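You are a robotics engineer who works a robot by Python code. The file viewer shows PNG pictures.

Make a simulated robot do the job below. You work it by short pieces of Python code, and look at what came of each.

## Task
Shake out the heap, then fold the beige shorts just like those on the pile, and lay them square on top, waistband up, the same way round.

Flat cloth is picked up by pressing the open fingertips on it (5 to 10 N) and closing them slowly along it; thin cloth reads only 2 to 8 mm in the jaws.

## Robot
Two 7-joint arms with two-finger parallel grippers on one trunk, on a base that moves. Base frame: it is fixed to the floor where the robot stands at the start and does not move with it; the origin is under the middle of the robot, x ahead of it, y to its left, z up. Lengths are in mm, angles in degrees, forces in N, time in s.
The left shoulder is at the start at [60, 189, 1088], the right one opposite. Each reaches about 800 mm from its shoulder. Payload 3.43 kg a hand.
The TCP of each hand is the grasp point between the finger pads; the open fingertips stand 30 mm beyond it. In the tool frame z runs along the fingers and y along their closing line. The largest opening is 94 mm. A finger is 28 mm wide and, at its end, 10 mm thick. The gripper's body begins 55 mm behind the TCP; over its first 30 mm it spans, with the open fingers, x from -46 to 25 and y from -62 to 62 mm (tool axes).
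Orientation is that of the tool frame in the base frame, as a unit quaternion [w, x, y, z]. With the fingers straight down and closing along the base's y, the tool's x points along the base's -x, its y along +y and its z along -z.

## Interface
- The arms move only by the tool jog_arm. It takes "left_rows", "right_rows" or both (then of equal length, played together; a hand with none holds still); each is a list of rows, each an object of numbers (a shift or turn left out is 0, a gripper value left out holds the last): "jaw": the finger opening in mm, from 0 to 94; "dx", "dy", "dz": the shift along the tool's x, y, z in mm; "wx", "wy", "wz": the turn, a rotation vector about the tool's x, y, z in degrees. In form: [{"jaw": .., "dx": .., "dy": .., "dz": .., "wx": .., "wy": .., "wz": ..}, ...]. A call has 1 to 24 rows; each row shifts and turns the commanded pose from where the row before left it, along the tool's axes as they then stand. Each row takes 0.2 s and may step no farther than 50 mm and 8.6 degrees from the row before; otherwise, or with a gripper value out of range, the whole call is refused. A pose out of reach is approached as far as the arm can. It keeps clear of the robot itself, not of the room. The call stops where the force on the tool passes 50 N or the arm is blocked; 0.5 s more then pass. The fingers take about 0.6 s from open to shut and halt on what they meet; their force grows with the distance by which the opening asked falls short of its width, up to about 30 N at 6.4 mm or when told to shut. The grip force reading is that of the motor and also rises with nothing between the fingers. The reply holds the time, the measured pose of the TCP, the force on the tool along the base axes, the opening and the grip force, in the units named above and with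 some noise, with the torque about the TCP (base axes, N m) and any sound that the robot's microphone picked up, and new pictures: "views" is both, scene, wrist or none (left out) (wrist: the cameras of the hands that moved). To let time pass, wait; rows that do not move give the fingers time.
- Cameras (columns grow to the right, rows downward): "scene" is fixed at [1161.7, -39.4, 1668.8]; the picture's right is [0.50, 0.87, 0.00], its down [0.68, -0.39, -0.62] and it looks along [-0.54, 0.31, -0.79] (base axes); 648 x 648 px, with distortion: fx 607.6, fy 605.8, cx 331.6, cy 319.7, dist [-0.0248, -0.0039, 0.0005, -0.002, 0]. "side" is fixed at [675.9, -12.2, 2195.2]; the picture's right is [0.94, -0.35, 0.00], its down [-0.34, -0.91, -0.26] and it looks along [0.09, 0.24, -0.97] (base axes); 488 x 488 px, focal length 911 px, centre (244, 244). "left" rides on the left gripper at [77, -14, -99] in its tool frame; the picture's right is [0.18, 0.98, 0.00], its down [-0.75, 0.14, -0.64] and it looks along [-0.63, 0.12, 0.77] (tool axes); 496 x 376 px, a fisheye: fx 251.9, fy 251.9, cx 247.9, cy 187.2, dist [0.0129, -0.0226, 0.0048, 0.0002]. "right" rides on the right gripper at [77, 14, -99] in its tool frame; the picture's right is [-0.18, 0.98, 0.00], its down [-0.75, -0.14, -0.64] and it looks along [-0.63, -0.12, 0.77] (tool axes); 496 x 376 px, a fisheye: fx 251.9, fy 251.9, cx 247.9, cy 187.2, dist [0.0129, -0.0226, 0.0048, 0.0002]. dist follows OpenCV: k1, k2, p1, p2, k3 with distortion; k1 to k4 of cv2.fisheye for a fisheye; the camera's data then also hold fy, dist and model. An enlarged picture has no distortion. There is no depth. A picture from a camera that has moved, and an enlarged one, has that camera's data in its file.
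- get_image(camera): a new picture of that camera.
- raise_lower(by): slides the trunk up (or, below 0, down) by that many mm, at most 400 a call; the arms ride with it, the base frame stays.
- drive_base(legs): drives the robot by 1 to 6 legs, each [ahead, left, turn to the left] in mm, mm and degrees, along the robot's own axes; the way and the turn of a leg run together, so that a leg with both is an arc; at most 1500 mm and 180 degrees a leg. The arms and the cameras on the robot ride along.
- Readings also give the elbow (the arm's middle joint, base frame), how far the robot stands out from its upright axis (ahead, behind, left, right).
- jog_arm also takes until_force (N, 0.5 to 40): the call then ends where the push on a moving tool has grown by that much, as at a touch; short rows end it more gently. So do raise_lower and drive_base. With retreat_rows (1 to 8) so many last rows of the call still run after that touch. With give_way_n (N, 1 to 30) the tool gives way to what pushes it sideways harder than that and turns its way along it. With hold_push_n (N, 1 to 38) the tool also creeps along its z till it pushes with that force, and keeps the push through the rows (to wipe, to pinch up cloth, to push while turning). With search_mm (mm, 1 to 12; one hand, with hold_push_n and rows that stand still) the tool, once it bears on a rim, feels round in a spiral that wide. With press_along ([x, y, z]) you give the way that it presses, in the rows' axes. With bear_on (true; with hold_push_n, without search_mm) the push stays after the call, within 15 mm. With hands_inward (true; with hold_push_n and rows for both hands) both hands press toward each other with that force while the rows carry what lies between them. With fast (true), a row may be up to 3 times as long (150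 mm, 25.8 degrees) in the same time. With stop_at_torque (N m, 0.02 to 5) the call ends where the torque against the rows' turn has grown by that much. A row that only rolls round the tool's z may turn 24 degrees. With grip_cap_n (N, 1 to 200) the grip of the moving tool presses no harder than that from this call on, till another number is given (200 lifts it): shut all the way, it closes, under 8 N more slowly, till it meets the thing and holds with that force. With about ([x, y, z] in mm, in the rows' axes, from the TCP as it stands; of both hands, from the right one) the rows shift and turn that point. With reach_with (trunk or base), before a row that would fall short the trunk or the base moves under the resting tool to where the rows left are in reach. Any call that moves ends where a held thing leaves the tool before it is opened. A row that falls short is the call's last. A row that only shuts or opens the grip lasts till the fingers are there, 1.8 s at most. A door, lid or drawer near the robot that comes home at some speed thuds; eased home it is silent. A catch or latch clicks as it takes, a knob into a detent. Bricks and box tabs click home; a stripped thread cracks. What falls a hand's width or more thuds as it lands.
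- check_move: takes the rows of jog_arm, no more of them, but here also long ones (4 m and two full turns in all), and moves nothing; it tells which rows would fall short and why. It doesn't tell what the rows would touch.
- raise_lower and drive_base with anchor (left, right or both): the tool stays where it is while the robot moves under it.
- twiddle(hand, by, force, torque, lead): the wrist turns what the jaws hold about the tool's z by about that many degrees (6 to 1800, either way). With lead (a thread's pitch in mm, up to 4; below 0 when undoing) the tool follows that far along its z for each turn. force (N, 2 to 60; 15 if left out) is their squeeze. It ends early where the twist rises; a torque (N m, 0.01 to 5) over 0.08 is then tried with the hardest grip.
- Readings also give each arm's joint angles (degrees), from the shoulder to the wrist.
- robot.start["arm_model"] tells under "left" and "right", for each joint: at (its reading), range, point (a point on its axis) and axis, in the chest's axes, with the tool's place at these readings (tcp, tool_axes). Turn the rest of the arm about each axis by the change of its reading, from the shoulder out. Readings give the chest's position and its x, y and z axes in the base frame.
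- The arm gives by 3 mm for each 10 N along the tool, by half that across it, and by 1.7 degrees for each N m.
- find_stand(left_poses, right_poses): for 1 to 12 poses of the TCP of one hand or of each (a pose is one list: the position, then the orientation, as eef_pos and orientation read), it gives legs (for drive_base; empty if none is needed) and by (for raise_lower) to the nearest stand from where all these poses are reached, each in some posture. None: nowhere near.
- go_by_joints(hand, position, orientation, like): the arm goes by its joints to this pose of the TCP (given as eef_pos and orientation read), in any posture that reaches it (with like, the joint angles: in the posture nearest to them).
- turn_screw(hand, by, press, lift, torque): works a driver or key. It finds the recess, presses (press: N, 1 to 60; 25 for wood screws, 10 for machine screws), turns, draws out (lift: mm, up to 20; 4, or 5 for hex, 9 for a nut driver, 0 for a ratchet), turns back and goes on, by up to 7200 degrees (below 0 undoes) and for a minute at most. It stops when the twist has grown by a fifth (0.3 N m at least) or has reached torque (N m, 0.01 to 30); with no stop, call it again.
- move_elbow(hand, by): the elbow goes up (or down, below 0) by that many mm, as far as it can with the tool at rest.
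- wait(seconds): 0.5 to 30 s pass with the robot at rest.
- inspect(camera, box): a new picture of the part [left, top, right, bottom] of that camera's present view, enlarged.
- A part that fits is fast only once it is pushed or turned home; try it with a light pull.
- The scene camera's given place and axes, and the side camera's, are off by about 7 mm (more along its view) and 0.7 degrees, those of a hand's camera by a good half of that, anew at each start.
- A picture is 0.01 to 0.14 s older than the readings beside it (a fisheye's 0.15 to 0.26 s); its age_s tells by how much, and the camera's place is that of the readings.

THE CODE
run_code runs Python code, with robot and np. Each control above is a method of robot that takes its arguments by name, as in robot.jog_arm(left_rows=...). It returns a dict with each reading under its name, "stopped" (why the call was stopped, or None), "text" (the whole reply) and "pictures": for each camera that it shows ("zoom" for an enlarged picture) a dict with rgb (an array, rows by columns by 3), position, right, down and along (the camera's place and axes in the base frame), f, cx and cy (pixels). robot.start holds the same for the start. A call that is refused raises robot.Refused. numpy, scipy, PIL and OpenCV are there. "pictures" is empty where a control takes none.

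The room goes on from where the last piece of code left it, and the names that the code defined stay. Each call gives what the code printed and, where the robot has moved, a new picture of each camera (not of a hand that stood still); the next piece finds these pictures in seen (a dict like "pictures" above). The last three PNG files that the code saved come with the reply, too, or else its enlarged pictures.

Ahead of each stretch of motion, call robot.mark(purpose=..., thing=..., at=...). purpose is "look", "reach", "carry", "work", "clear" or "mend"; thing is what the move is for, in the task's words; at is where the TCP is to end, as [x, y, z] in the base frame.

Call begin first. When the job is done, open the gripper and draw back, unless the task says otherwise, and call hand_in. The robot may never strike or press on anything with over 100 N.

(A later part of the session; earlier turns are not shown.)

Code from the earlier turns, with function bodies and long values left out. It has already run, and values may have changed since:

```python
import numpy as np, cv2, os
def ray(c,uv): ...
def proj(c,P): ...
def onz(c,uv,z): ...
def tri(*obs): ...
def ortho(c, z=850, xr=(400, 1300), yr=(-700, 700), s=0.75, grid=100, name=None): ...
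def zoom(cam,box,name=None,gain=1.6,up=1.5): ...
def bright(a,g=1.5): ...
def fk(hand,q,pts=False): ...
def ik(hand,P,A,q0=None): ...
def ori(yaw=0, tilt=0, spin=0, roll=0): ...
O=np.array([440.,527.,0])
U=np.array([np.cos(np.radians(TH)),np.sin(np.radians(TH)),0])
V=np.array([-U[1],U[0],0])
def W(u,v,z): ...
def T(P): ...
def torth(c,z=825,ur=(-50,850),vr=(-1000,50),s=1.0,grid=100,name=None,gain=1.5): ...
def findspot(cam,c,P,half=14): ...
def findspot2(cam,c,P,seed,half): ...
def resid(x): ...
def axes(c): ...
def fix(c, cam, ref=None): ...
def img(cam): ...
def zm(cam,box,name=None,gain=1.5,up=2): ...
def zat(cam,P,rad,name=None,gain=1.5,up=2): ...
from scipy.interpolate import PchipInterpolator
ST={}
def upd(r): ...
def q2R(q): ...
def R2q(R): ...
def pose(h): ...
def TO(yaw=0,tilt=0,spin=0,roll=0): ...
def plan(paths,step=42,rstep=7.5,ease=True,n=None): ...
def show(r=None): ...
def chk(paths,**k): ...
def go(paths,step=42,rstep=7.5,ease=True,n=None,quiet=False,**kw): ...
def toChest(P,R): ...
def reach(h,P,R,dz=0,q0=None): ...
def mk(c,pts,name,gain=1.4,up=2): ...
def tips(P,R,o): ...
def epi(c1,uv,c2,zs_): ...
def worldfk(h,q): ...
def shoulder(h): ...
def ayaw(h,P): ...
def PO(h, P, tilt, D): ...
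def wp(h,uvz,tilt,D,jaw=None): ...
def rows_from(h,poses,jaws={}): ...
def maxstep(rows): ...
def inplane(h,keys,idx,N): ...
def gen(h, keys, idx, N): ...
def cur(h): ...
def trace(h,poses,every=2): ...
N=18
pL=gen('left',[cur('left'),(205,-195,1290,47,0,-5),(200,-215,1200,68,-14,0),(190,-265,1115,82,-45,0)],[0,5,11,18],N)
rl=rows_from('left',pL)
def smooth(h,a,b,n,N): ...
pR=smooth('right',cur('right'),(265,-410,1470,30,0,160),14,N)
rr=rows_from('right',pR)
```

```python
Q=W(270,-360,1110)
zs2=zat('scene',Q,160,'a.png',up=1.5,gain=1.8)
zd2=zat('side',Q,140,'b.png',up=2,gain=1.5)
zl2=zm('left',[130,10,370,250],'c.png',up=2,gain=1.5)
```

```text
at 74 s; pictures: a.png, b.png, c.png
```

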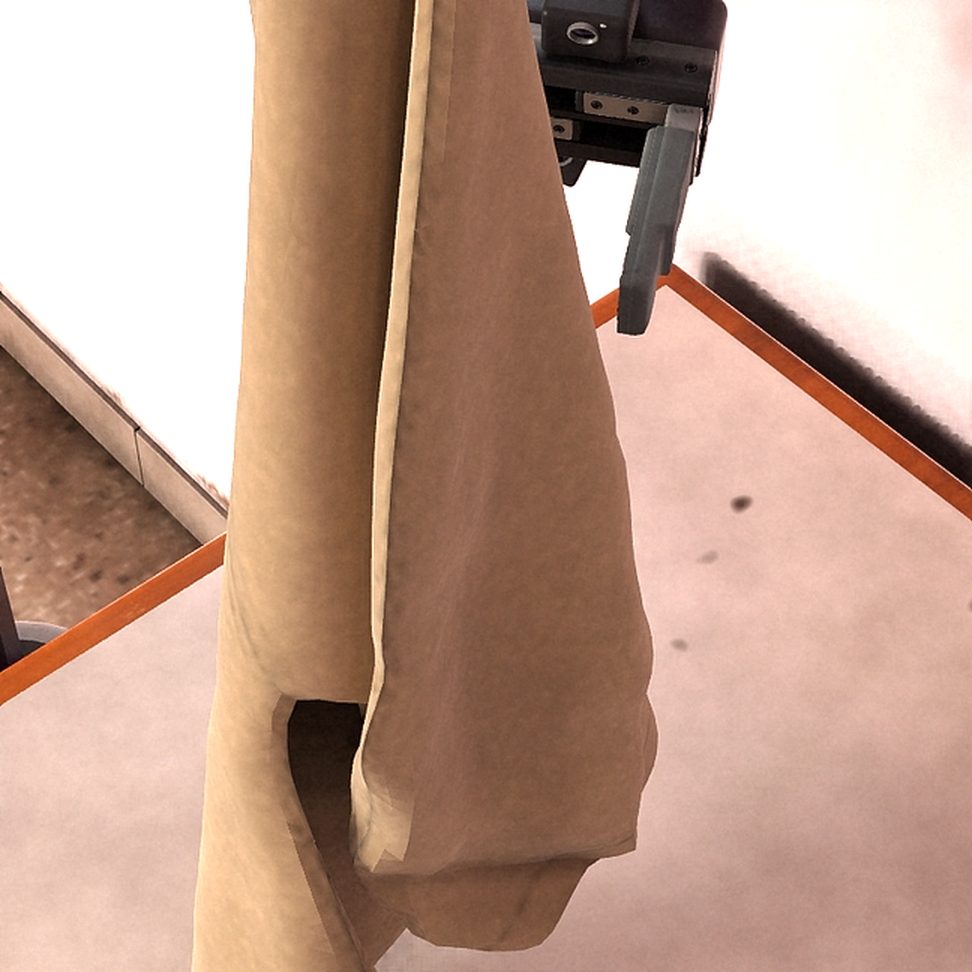

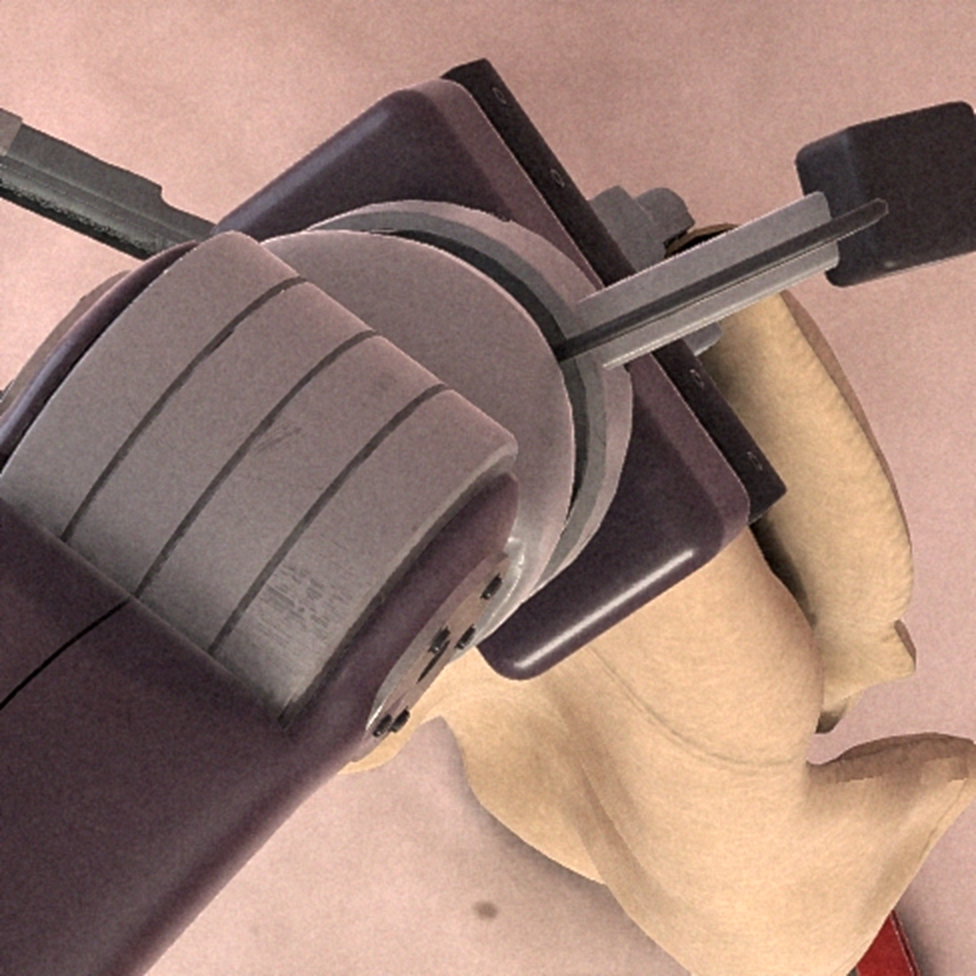

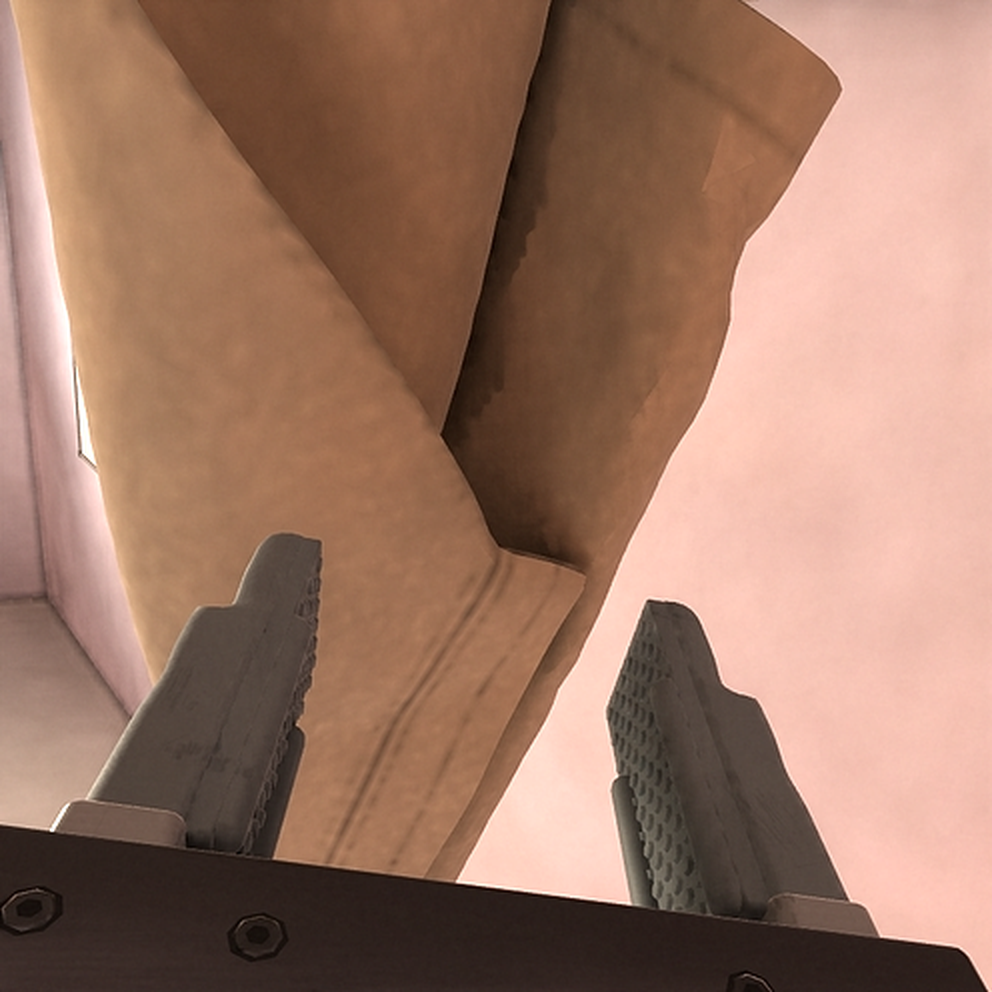

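```python
tipR=pose('right')[0]+pose('right')[1][:,2]*10
for n,uv in [('corner',(585,573)),('line end',(497,547)),('edge up',(430,875))]:
  print(n)
  for d in range(170,290,20):
    P=zl2['position']+ray(zl2,np.array(uv)/2)*d;print('  ',T(P).round(),round(np.linalg.norm(P-tipR)),(proj(zs2,P)[0]*1.5).round())
for yaw in(-95,-110,-125):
  for P in (W(300,-260,1120),W(270,-360,1120)):
    print(yaw,reach('left',P,TO(yaw,82,0)))
```

```text
corner
   [ 237. -286. 1100.] 383 [584. 351.]
   [ 251. -298. 1105.] 373 [587. 380.]
   [ 266. -311. 1111.] 363 [590. 409.]
   [ 281. -323. 1117.] 355 [594. 440.]
   [ 296. -335. 1123.] 347 [597. 473.]
   [ 310. -347. 1128.] 341 [601. 506.]
line end
   [ 224. -301. 1098.] 381 [529. 352.]
   [ 237. -315. 1104.] 371 [524. 381.]
   [ 250. -328. 1110.] 361 [520. 410.]
   [ 263. -342. 1115.] 352 [515. 441.]
   [ 277. -356. 1121.] 344 [510. 474.]
   [ 290. -370. 1126.] 338 [504. 507.]
edge up
   [ 200. -276. 1161.] 335 [542. 152.]
   [ 210. -288. 1174.] 317 [540. 152.]
   [ 221. -299. 1187.] 299 [537. 152.]
   [ 231. -310. 1200.] 282 [534. 152.]
   [ 242. -321. 1213.] 264 [531. 153.]
   [ 252. -332. 1226.] 248 [527. 153.]
-95 (array([  18.,   99.,    4.,   33., -113., -100.,   40.]), np.float64(0.0))
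-95 (array([   8.,   82.,   19.,   50., -105.,  -89.,   28.]), np.float64(0.0))
-110 (array([  16.,  115.,  -12.,   20., -118., -112.,   49.]), np.float64(24.2))
-110 (array([   6.,   98.,    5.,   33., -114., -101.,   39.]), np.float64(0.0))
-125 (array([  13.,  110.,  -12.,   27., -127., -115.,   41.]), np.float64(58.1))
-125 (array([   3.,  115.,  -12.,   20., -119., -114.,   48.]), np.float64(22.1))
at 74 s; pictures: none, as the robot has not moved
```

```python
zl_prev=zl2
Pp=W(285,-228,1140);Rp=TO(-90,83,0);print(reach('left',Pp,Rp))
pl={'left':[(W(235,-232,1128),TO(-70,82,0),46),(Pp,Rp)]}
r=chk(pl)
robot.mark(purpose='reach',thing='beige shorts, other end of the waistband',at=W(280,-325,1132).tolist())
if 'every row is in reach' in r['text']: go(pl)
zl2=zm('left',[130,10,370,250],'c.png',up=2,gain=1.5)
```

```text
(array([  23.,   87.,   13.,   43., -113.,  -98.,   34.]), np.float64(0.0))
7 rows: every row is in reach
left [ 285.  -228.  1139.9] z-axis [-0.   -0.99 -0.12] open 46.2 F [-0.2, -0.1, 0.2] q [23.2, 85.9, 14.1, 43.6, -113.0, -97.7, 33.6]
right [ 265.1 -410.2 1470.1] z-axis [ 0.46  0.2  -0.87] open 5.9 F [0.9, -0.5, -2.3] q [-23.0, 8.1, 10.7, 91.6, 0.7, 39.4, -160.8]
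chest [-231.8 -407.2 1414.1] t 79.2 stopped None
at 80 s; pictures: scene, left, side, c.png
```

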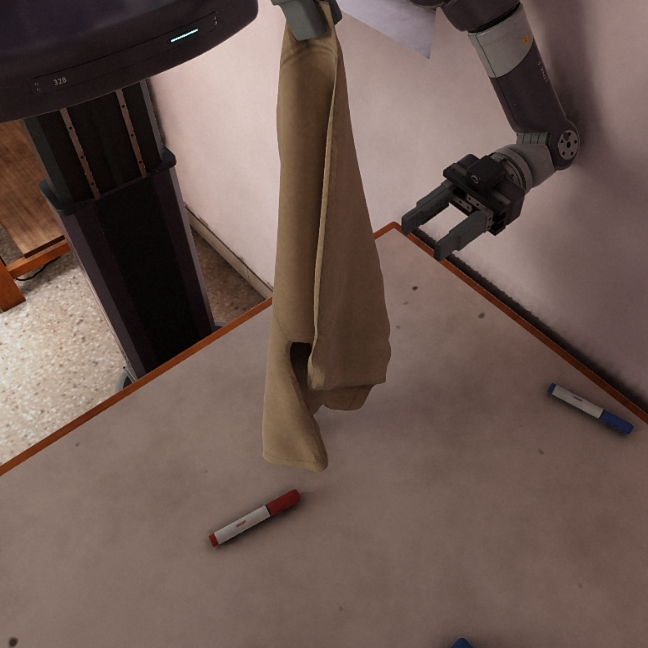

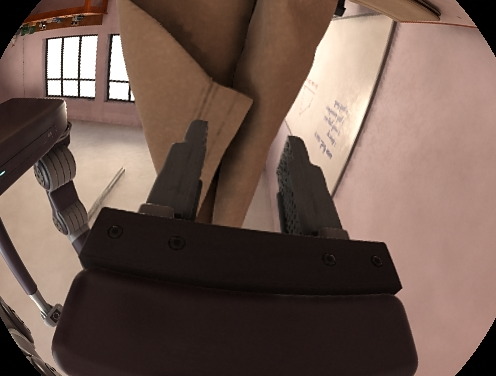

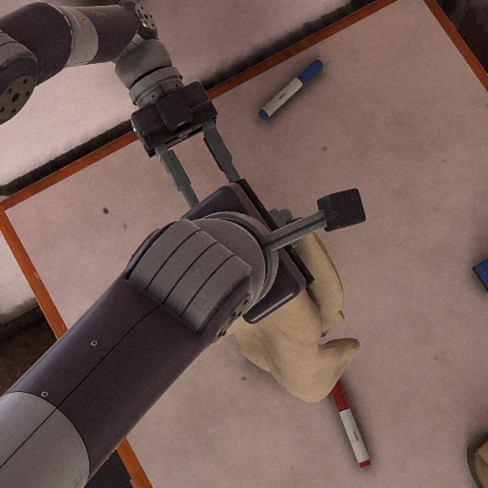

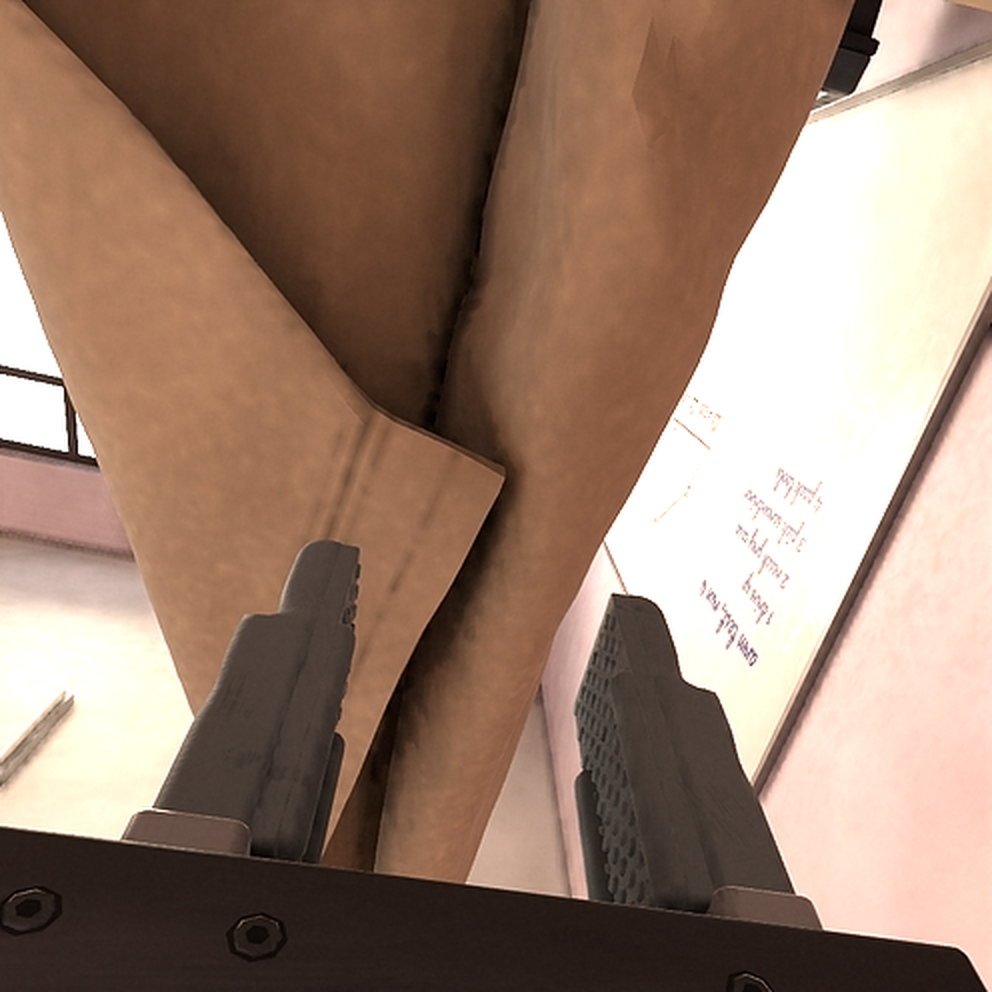

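```python
for n,a,b in [('corner',(585,573),(503,474)),('line end',(499,548),(372,412)),('dash end',(560,565),(455,455)),('hem far',(840,88),None)]:
    if b is None: continue
    P,e=tri((zl_prev,np.array(a)/2),(zl2,np.array(b)/2));print(n,T(P).round(),e)
zl3=zm('left',[100,0,350,200],'a.png',up=2,gain=1.5)
zr3=zm('right',[235,75,365,205],'b.png',up=2,gain=1.7)
```

```text
corner [ 293. -333. 1122.] [0.2 0.2]
line end [ 256. -334. 1113.] [0.5 0.5]
dash end [ 279. -331. 1118.] [0.8 0.8]
at 84 s; pictures: a.png, b.png
```

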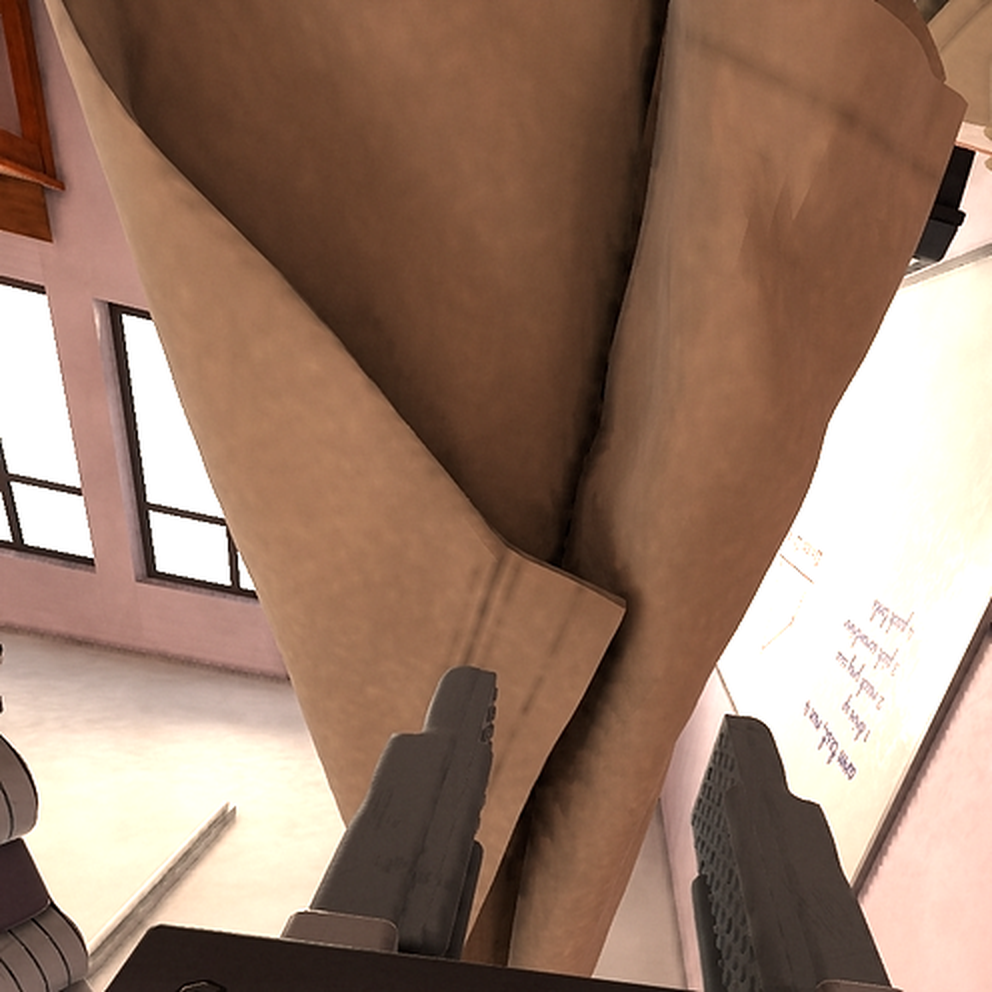

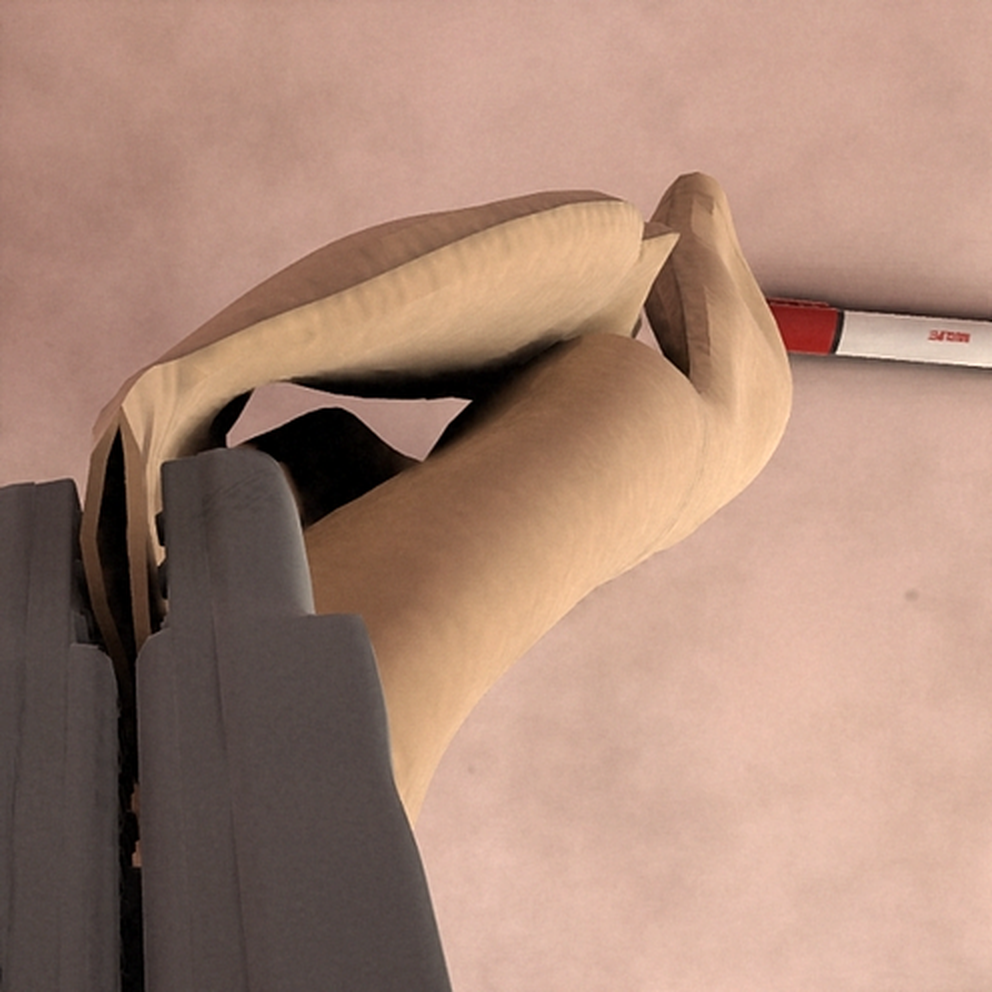

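```python
def hd(psi,t): return TO(psi,t,0)
for psi,t in [(-130,62),(-135,60),(-140,58),(-145,55)]:
    R_=hd(psi,t);G_=W(195,-322,1140)
    print(psi,t,reach('left',G_-R_[:,2]*65,R_),reach('left',G_,R_))
Rp=hd(-135,60);Pp=W(195,-322,1140)-Rp[:,2]*70
N=12
pR=smooth('right',cur('right'),(188,-400,1470,29,0,168),12,N);rr=rows_from('right',pR)
rl,pL=plan({'left':[(Pp,Rp)]},n=N);rl=rl['left']
print(maxstep(rl),robot.check_move(left_rows=rl,right_rows=rr)['text']);trace('left',pL['left'],4);trace('right',pR,6)
```

```text
-130 62 (array([   9.,   73.,   14.,   48., -144.,  -98.,   28.]), np.float64(0.0)) (array([   4.,   68.,   21.,   58., -141.,  -87.,   23.]), np.float64(0.0))
-135 60 (array([   7.,   74.,   13.,   46., -147.,  -99.,   28.]), np.float64(0.0)) (array([   3.,   68.,   20.,   56., -144.,  -88.,   23.]), np.float64(0.0))
-140 58 (array([   5.,   75.,   11.,   43., -150., -101.,   27.]), np.float64(0.0)) (array([   1.,   69.,   19.,   54., -148.,  -89.,   23.]), np.float64(0.0))
-145 55 (array([   3.,   75.,   10.,   43., -153., -101.,   26.]), np.float64(0.0)) (array([  -1.,   68.,   19.,   54., -151.,  -88.,   22.]), np.float64(0.0))
(np.float64(7.1), np.float64(4.6)) every row is in reach
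left 0 [ 283. -230. 1141.] [  23.   86.   13.   43. -115.  -98.   34.] 0.0 wrist [ 291.  -27. 1170.]
left 4 [ 266. -249. 1154.] [  18.   83.   12.   42. -127. -100.   32.] 0.0 wrist [ 326.  -62. 1212.]
left 8 [ 249. -268. 1167.] [  11.   78.   12.   42. -140. -101.   30.] 0.0 wrist [ 353. -114. 1253.]
left 11 [ 238. -279. 1175.] [   7.   75.   12.   44. -147. -101.   28.] 0.0 wrist [ 363. -154. 1278.]
right 0 [ 264. -410. 1470.] [ -23.    8.   11.   92.    1.   39. -161.] 0.0 wrist [ 170. -452. 1648.]
right 6 [ 217. -404. 1470.] [ -26.    0.   13.   99.    0.   38. -165.] 0.0 wrist [ 127. -449. 1649.]
right 11 [ 188. -400. 1470.] [ -29.   -4.   13.  104.   -0.   38. -168.] 0.0 wrist [ 101. -448. 1649.]
at 86 s; pictures: scene, side
```

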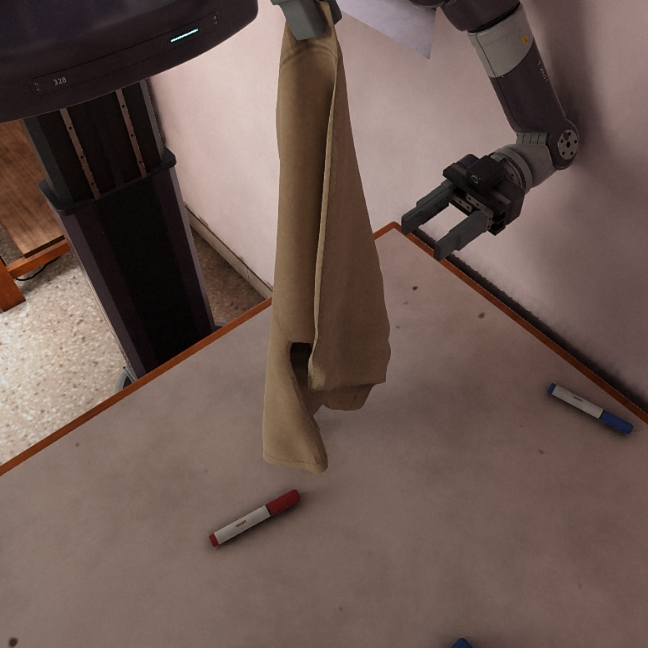

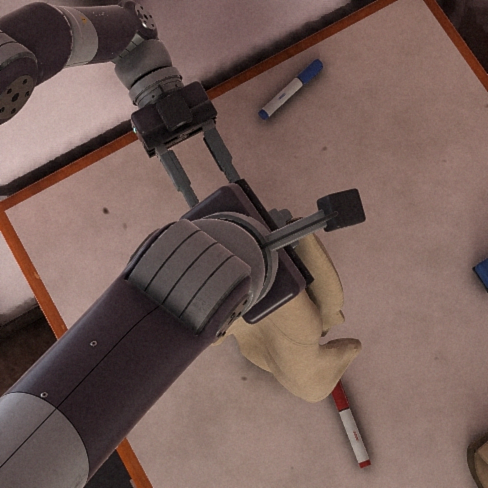

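```python
Rp=hd(-143,57);Pp=W(197,-318,1140)-Rp[:,2]*78
rl,pL=plan({'left':[(Pp,Rp)]},n=N);rl=rl['left']
robot.mark(purpose='reach',thing='beige shorts, other end of the waistband',at=W(197,-320,1140).tolist())
r=upd(robot.jog_arm(left_rows=rl,right_rows=rr));show()
```

```text
left [ 248.4 -278.4 1182.5] z-axis [-0.67 -0.51 -0.55] open 46.2 F [0.4, -0.4, 0.3] q [4.8, 78.9, 7.7, 37.8, -151.9, -105.8, 27.3]
right [ 188.1 -399.7 1469.8] z-axis [ 0.43  0.23 -0.87] open 6.2 F [1.3, -0.1, -1.7] q [-29.0, -3.9, 12.9, 104.1, -0.7, 37.6, -167.2]
chest [-232.2 -407.7 1414.1] t 89.6 stopped None
at 90 s; pictures: scene, right, left, side
```

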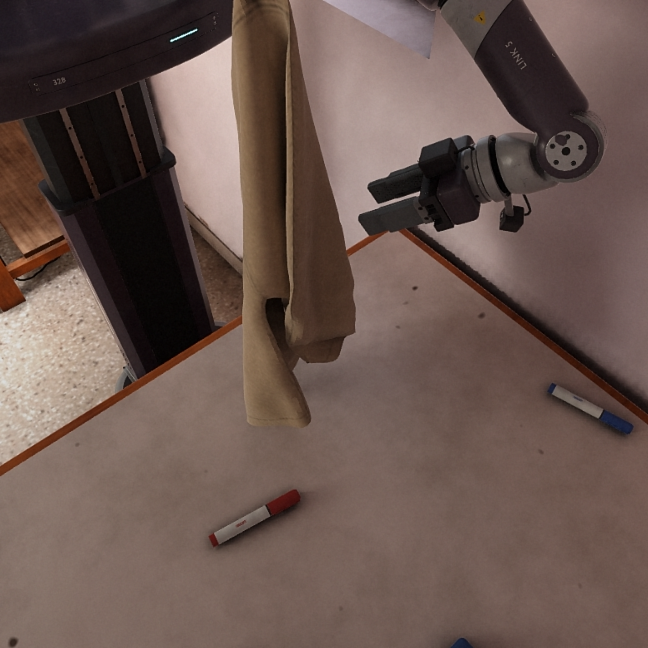

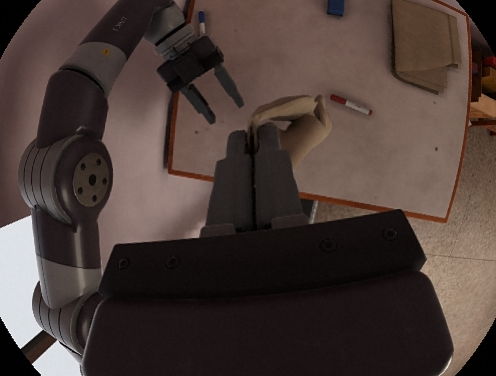

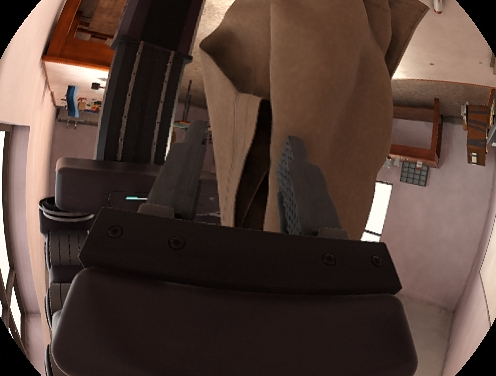

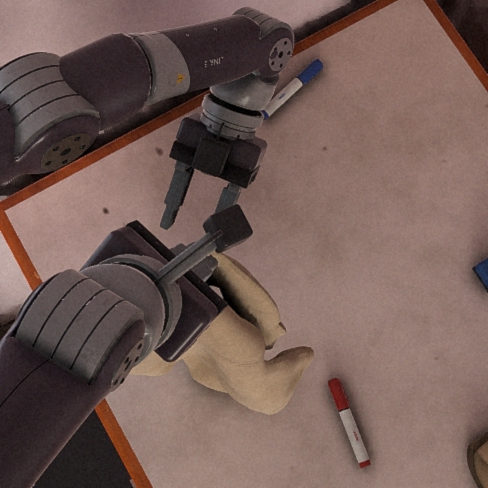

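```python
Q=W(200,-325,1130)
zs2=zat('scene',Q,130,'a.png',up=1.5,gain=1.8)
zd2=zat('side',Q,120,'b.png',up=2,gain=1.5)
zl2=zm('left',[130,10,370,250],'c.png',up=2,gain=1.6)
```

```text
at 91 s; pictures: a.png, b.png, c.png
```

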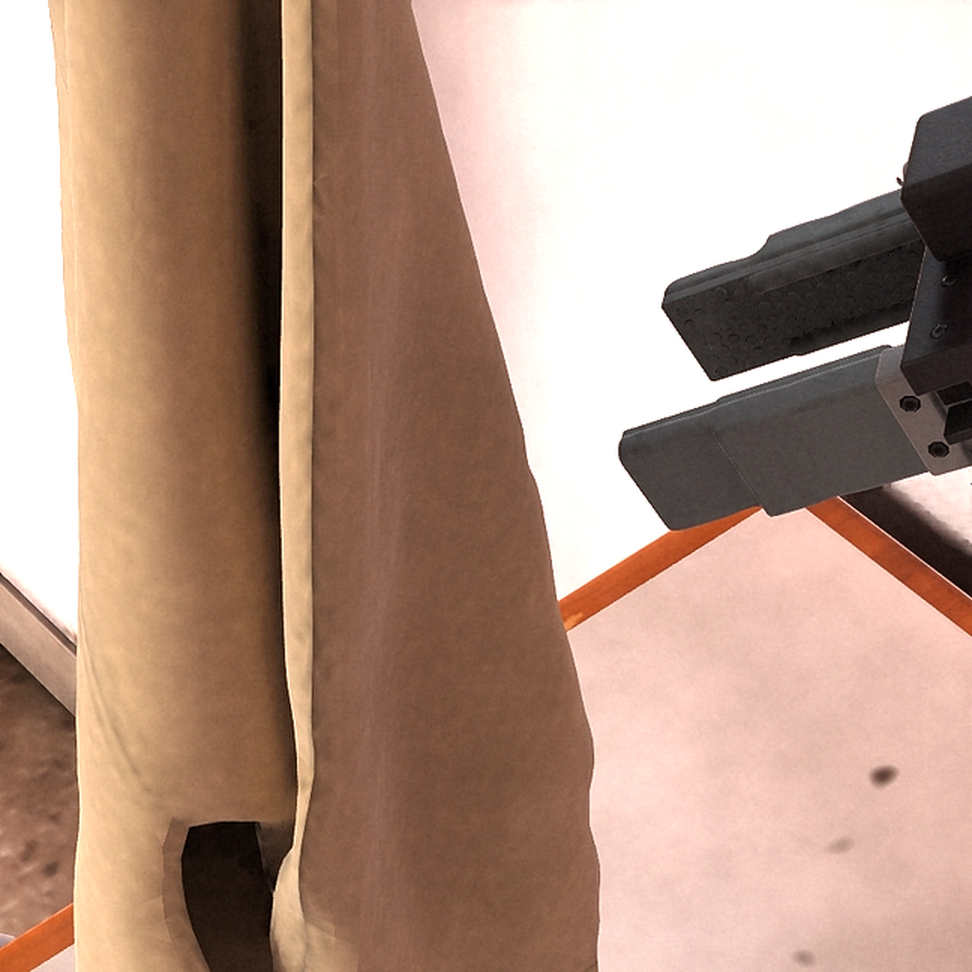

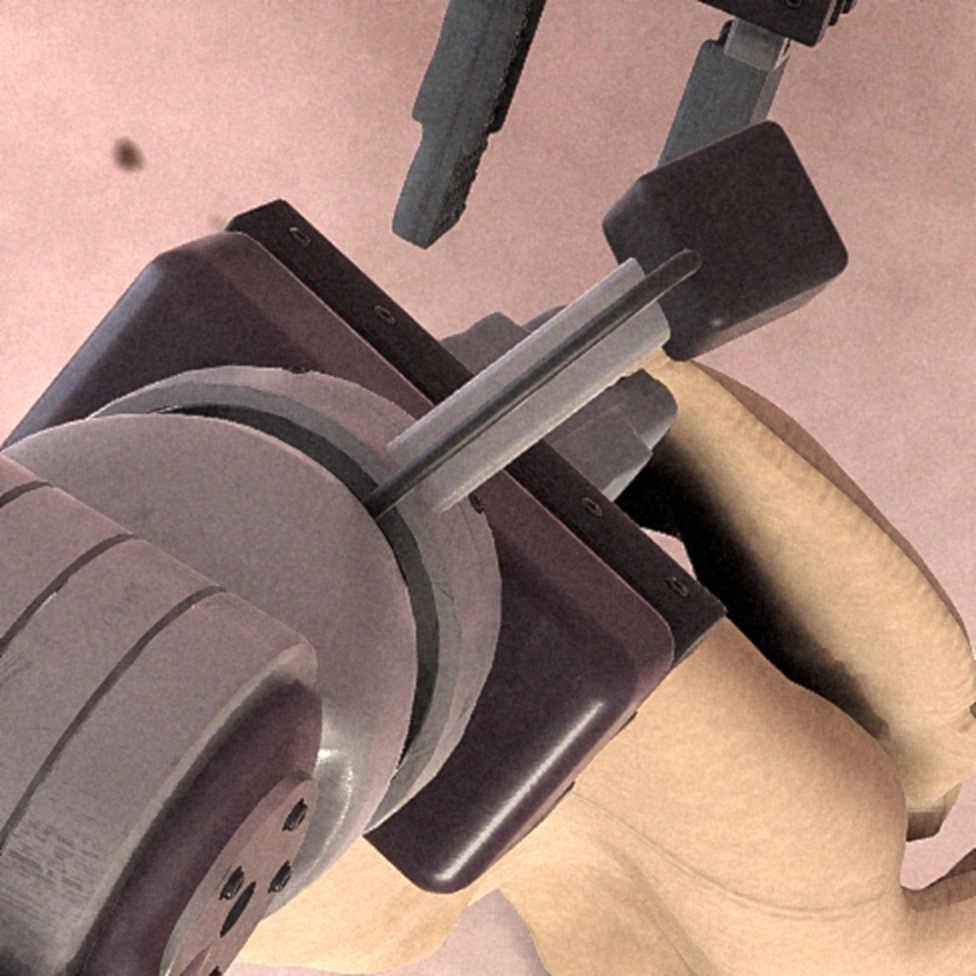

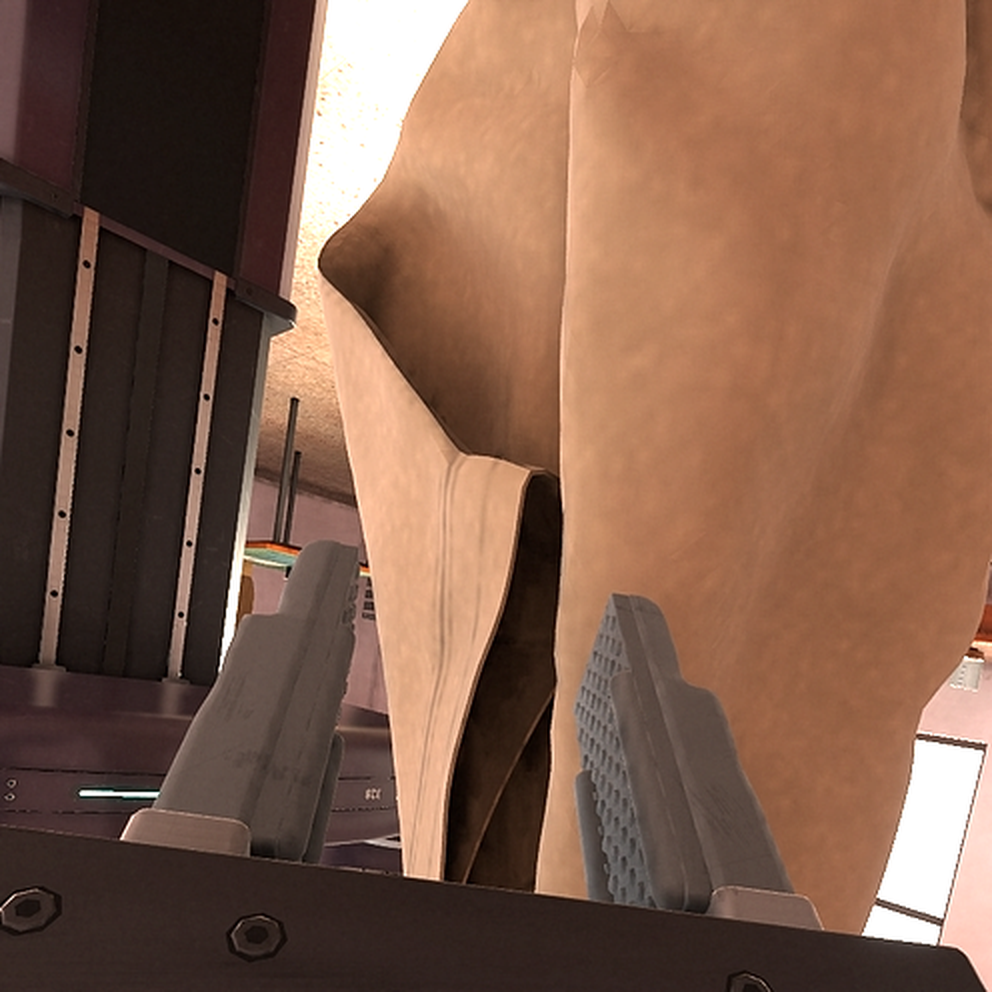

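```python
def onv(c,uv,v):
    d=ray(c,uv);o=c['position'];return o+d*(v-T(o)[1])/(d@V)
for uv,v in [((625,600),-333),((585,695),-331),((540,770),-335),((510,830),-340),((470,950),-350)]: print('old edge',T(onv(zl3,np.array(uv)/2,v)).round())
print('cam',T(zl2['position']).round())
for n,uv in [('corner',(530,470)),('line end',(468,455)),('outer a',(505,600)),('outer b',(455,750)),('outer c',(442,870)),('inner a',(553,690)),('inner b',(505,775)),('inner c',(470,878)),('leg a',(558,690)),('leg c',(538,880))]:
    print(n,[T(zl2['position']+ray(zl2,np.array(uv)/2)*d).round().tolist() for d in (150,175,200,225)])
Pn,Rn=pose('left');print('y axis',np.round([Rn[:,1]@U,Rn[:,1]@V,Rn[2,1]],2))
```

```text
old edge [ 292. -333. 1120.]
old edge [ 285. -331. 1151.]
old edge [ 275. -335. 1181.]
old edge [ 267. -340. 1210.]
old edge [ 257. -350. 1278.]
cam [ 344. -190. 1172.]
corner [[240.0, -291.0, 1135.0], [223.0, -308.0, 1129.0], [206.0, -325.0, 1123.0], [188.0, -342.0, 1117.0]]
line end [[233.0, -282.0, 1135.0], [214.0, -298.0, 1128.0], [196.0, -313.0, 1122.0], [177.0, -329.0, 1116.0]]
outer a [[237.0, -293.0, 1159.0], [219.0, -310.0, 1156.0], [201.0, -328.0, 1154.0], [183.0, -345.0, 1152.0]]
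outer b [[234.0, -289.0, 1188.0], [215.0, -306.0, 1191.0], [197.0, -322.0, 1194.0], [178.0, -339.0, 1196.0]]
outer c [[237.0, -287.0, 1211.0], [220.0, -303.0, 1217.0], [202.0, -320.0, 1224.0], [184.0, -336.0, 1230.0]]
inner a [[245.0, -302.0, 1174.0], [228.0, -320.0, 1174.0], [212.0, -339.0, 1175.0], [195.0, -358.0, 1175.0]]
inner b [[241.0, -296.0, 1192.0], [224.0, -314.0, 1195.0], [207.0, -332.0, 1198.0], [189.0, -350.0, 1201.0]]
inner c [[241.0, -291.0, 1212.0], [224.0, -308.0, 1218.0], [207.0, -325.0, 1225.0], [190.0, -342.0, 1231.0]]
leg a [[246.0, -302.0, 1174.0], [229.0, -321.0, 1174.0], [213.0, -340.0, 1174.0], [196.0, -359.0, 1175.0]]
leg c [[250.0, -300.0, 1210.0], [235.0, -318.0, 1216.0], [219.0, -337.0, 1223.0], [203.0, -355.0, 1229.0]]
y axis [ 0.61 -0.8   0.  ]
at 91 s; pictures: none, as the robot has not moved
```

```python
Pn,Rn=pose('left');Rn=hd(-143,57)
ey=Rn[:,1];es=Rn[:,2].copy();es[2]=0;es/=np.linalg.norm(es)
def sy(uvz): P=W(*uvz)-O;return round(P@es,1),round(P@ey,1)
for n,p in [('inner c',(189,-343,1231)),('leg c',(212,-345,1226)),('corner',(206,-325,1123)),('inner a',(212,-339,1175))]: print(n,sy(p))
def tcp_for(s_,yin,z,op): return O+es*s_+ey*(yin-op/2)+np.array([0,0,z])-Rn[:,2]*30
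yi=sy((189,-343,1231))[1]+3.5;si=sy((189,-343,1231))[0]
A_=tcp_for(si-28,yi,1236,46);B_=tcp_for(si+18,yi,1228,46)
print(T(A_),T(B_),reach('left',A_,Rn),reach('left',B_,Rn))
robot.mark(purpose='reach',thing='beige shorts, other end of the waistband',at=B_.tolist())
go({'left':[(A_,Rn),(B_,Rn)]},step=22)
zl2=zm('left',[130,10,370,250],'c.png',up=2,gain=1.8)
```

```text
inner c (np.float64(55.5), np.float64(387.7))
leg c (np.float64(38.3), np.float64(403.1))
corner (np.float64(31.1), np.float64(383.5))
inner a (np.float64(34.7), np.float64(398.3))
[ 219.7195779  -295.46577152 1252.33917105] [ 182.98234444 -323.14926258 1244.33917105] (array([   3.,   59.,   14.,   56., -151., -101.,   26.]), np.float64(0.0)) (array([   0.,   51.,   20.,   67., -150.,  -93.,   24.]), np.float64(0.0))
left [ 183.  -323.6 1244.4] z-axis [-0.67 -0.5  -0.54] open 46.2 F [0.4, 0.0, 0.4] q [0.0, 50.3, 21.5, 65.5, -149.7, -93.1, 24.3]
right [ 188.3 -400.1 1469.7] z-axis [ 0.43  0.23 -0.87] open 6.2 F [1.2, 0.0, -1.6] q [-28.9, -3.8, 12.9, 104.1, -0.6, 37.6, -167.3]
chest [-232.5 -408.  1414. ] t 93.1 stopped None
at 94 s; pictures: scene, left, side, c.png
```

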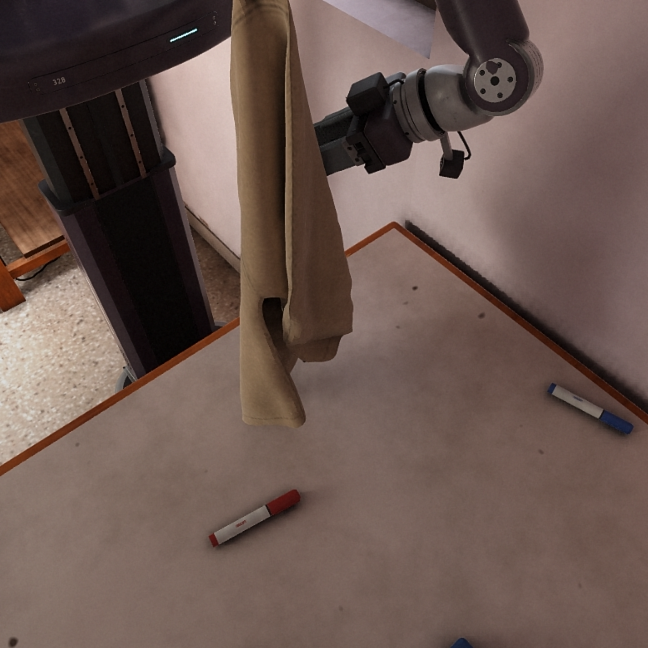

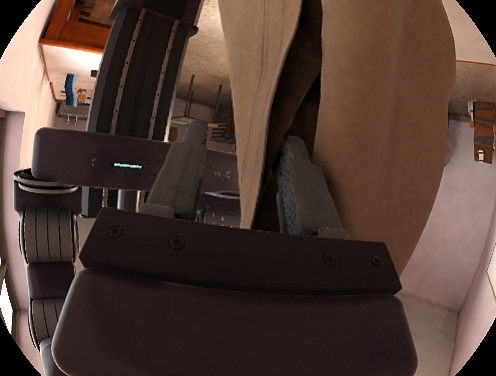

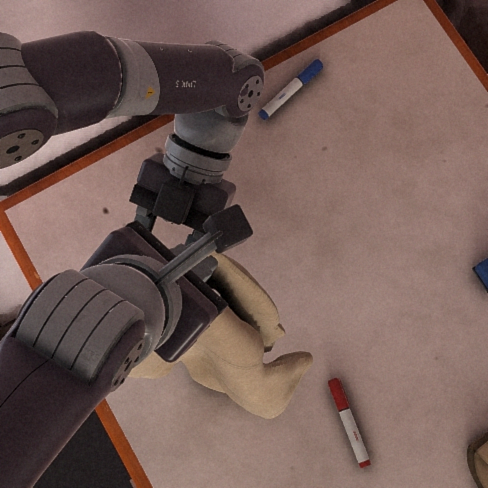

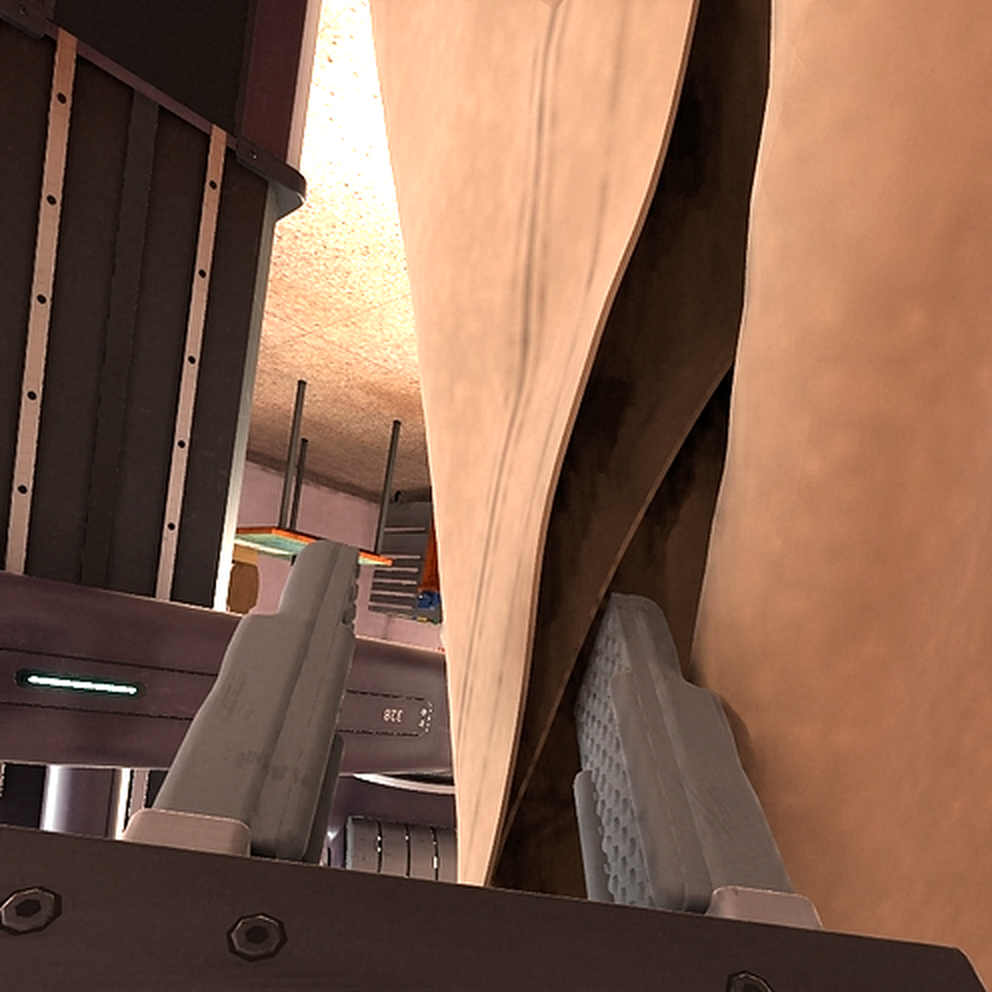

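```python
C_=tcp_for(68,399,1185,46);D_=tcp_for(57,400,1135,46)
robot.mark(purpose='reach',thing='beige shorts, other end of the waistband',at=D_.tolist())
go({'left':[(C_,Rn),(D_,Rn)]},step=20)
zl2=zm('left',[130,10,370,250],'c.png',up=2,gain=1.8)
```

```text
left [ 201.4 -319.6 1151.4] z-axis [-0.67 -0.5  -0.55] open 46.2 F [-0.1, -0.1, 0.5] q [0.4, 68.0, 18.8, 52.6, -150.1, -91.0, 22.8]
right [ 188.3 -399.9 1469.7] z-axis [ 0.43  0.23 -0.87] open 6.2 F [0.9, -0.4, -2.5] q [-29.0, -3.9, 12.9, 104.1, -0.7, 37.6, -167.2]
chest [-232.  -407.9 1414. ] t 95.7 stopped None
at 96 s; pictures: scene, left, side, c.png
```

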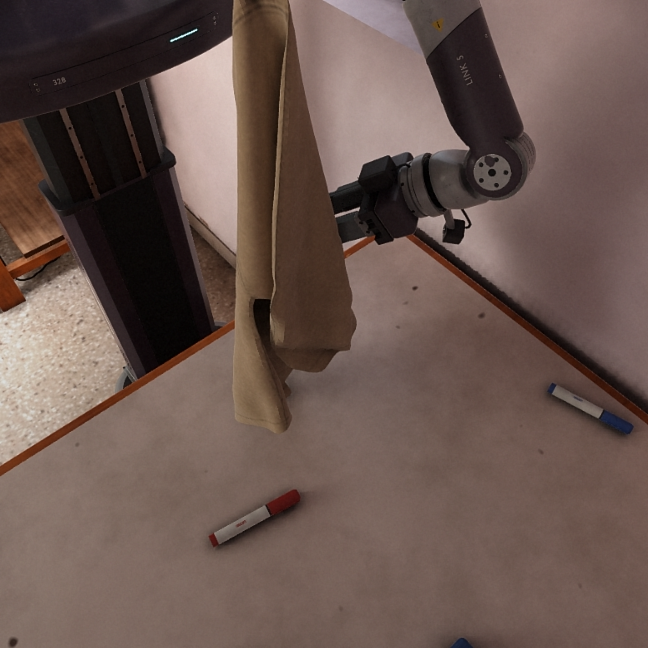

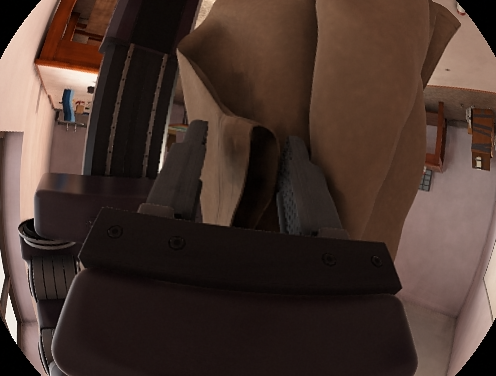

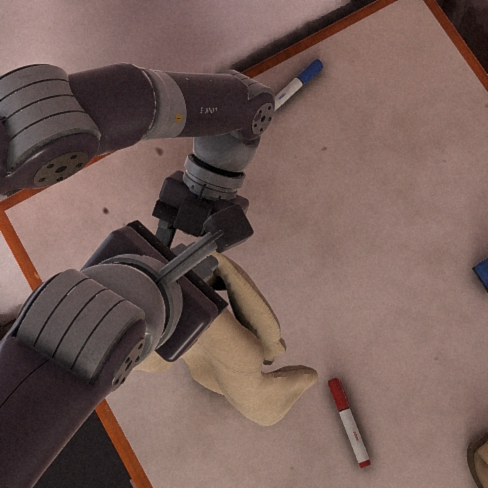

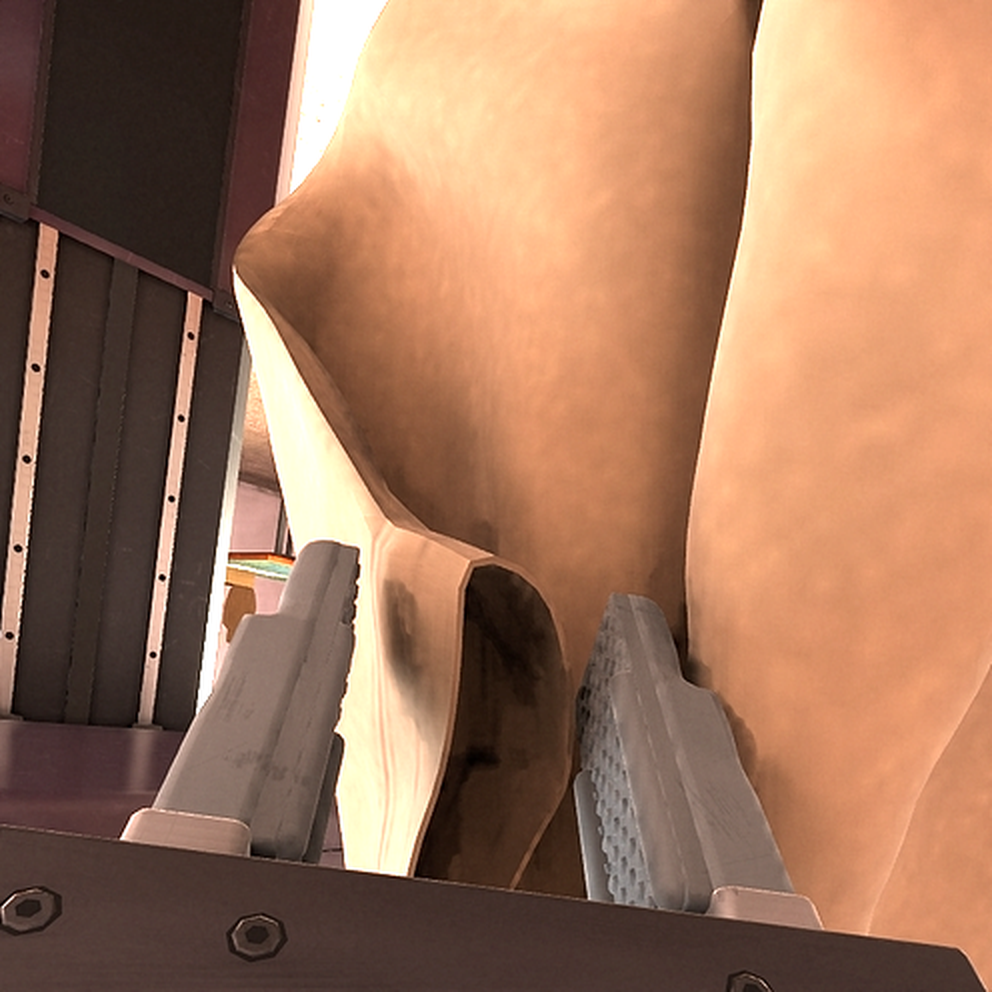

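```python
r=upd(robot.jog_arm(left_rows=[{'dz':4,'dx':-2,'jaw':36},{'dz':3,'dx':-2,'jaw':18},{'jaw':0},{}]));show()
zl2=zm('left',[130,10,370,250],'c.png',up=2,gain=1.6)
```

```text
left [ 195.1 -324.6 1150.6] z-axis [-0.67 -0.5  -0.55] open 3.4 F [-0.1, 0.1, 0.3] q [-0.1, 66.7, 19.8, 54.2, -149.7, -89.8, 22.5]
right [ 188.3 -400.  1469.7] z-axis [ 0.43  0.23 -0.87] open 6.2 F [1.3, -0.4, -2.1] q [-29.0, -3.8, 12.9, 104.1, -0.7, 37.6, -167.3]
chest [-232.1 -407.9 1414. ] t 101.6 stopped None
at 102 s; pictures: scene, left, side, c.png
```

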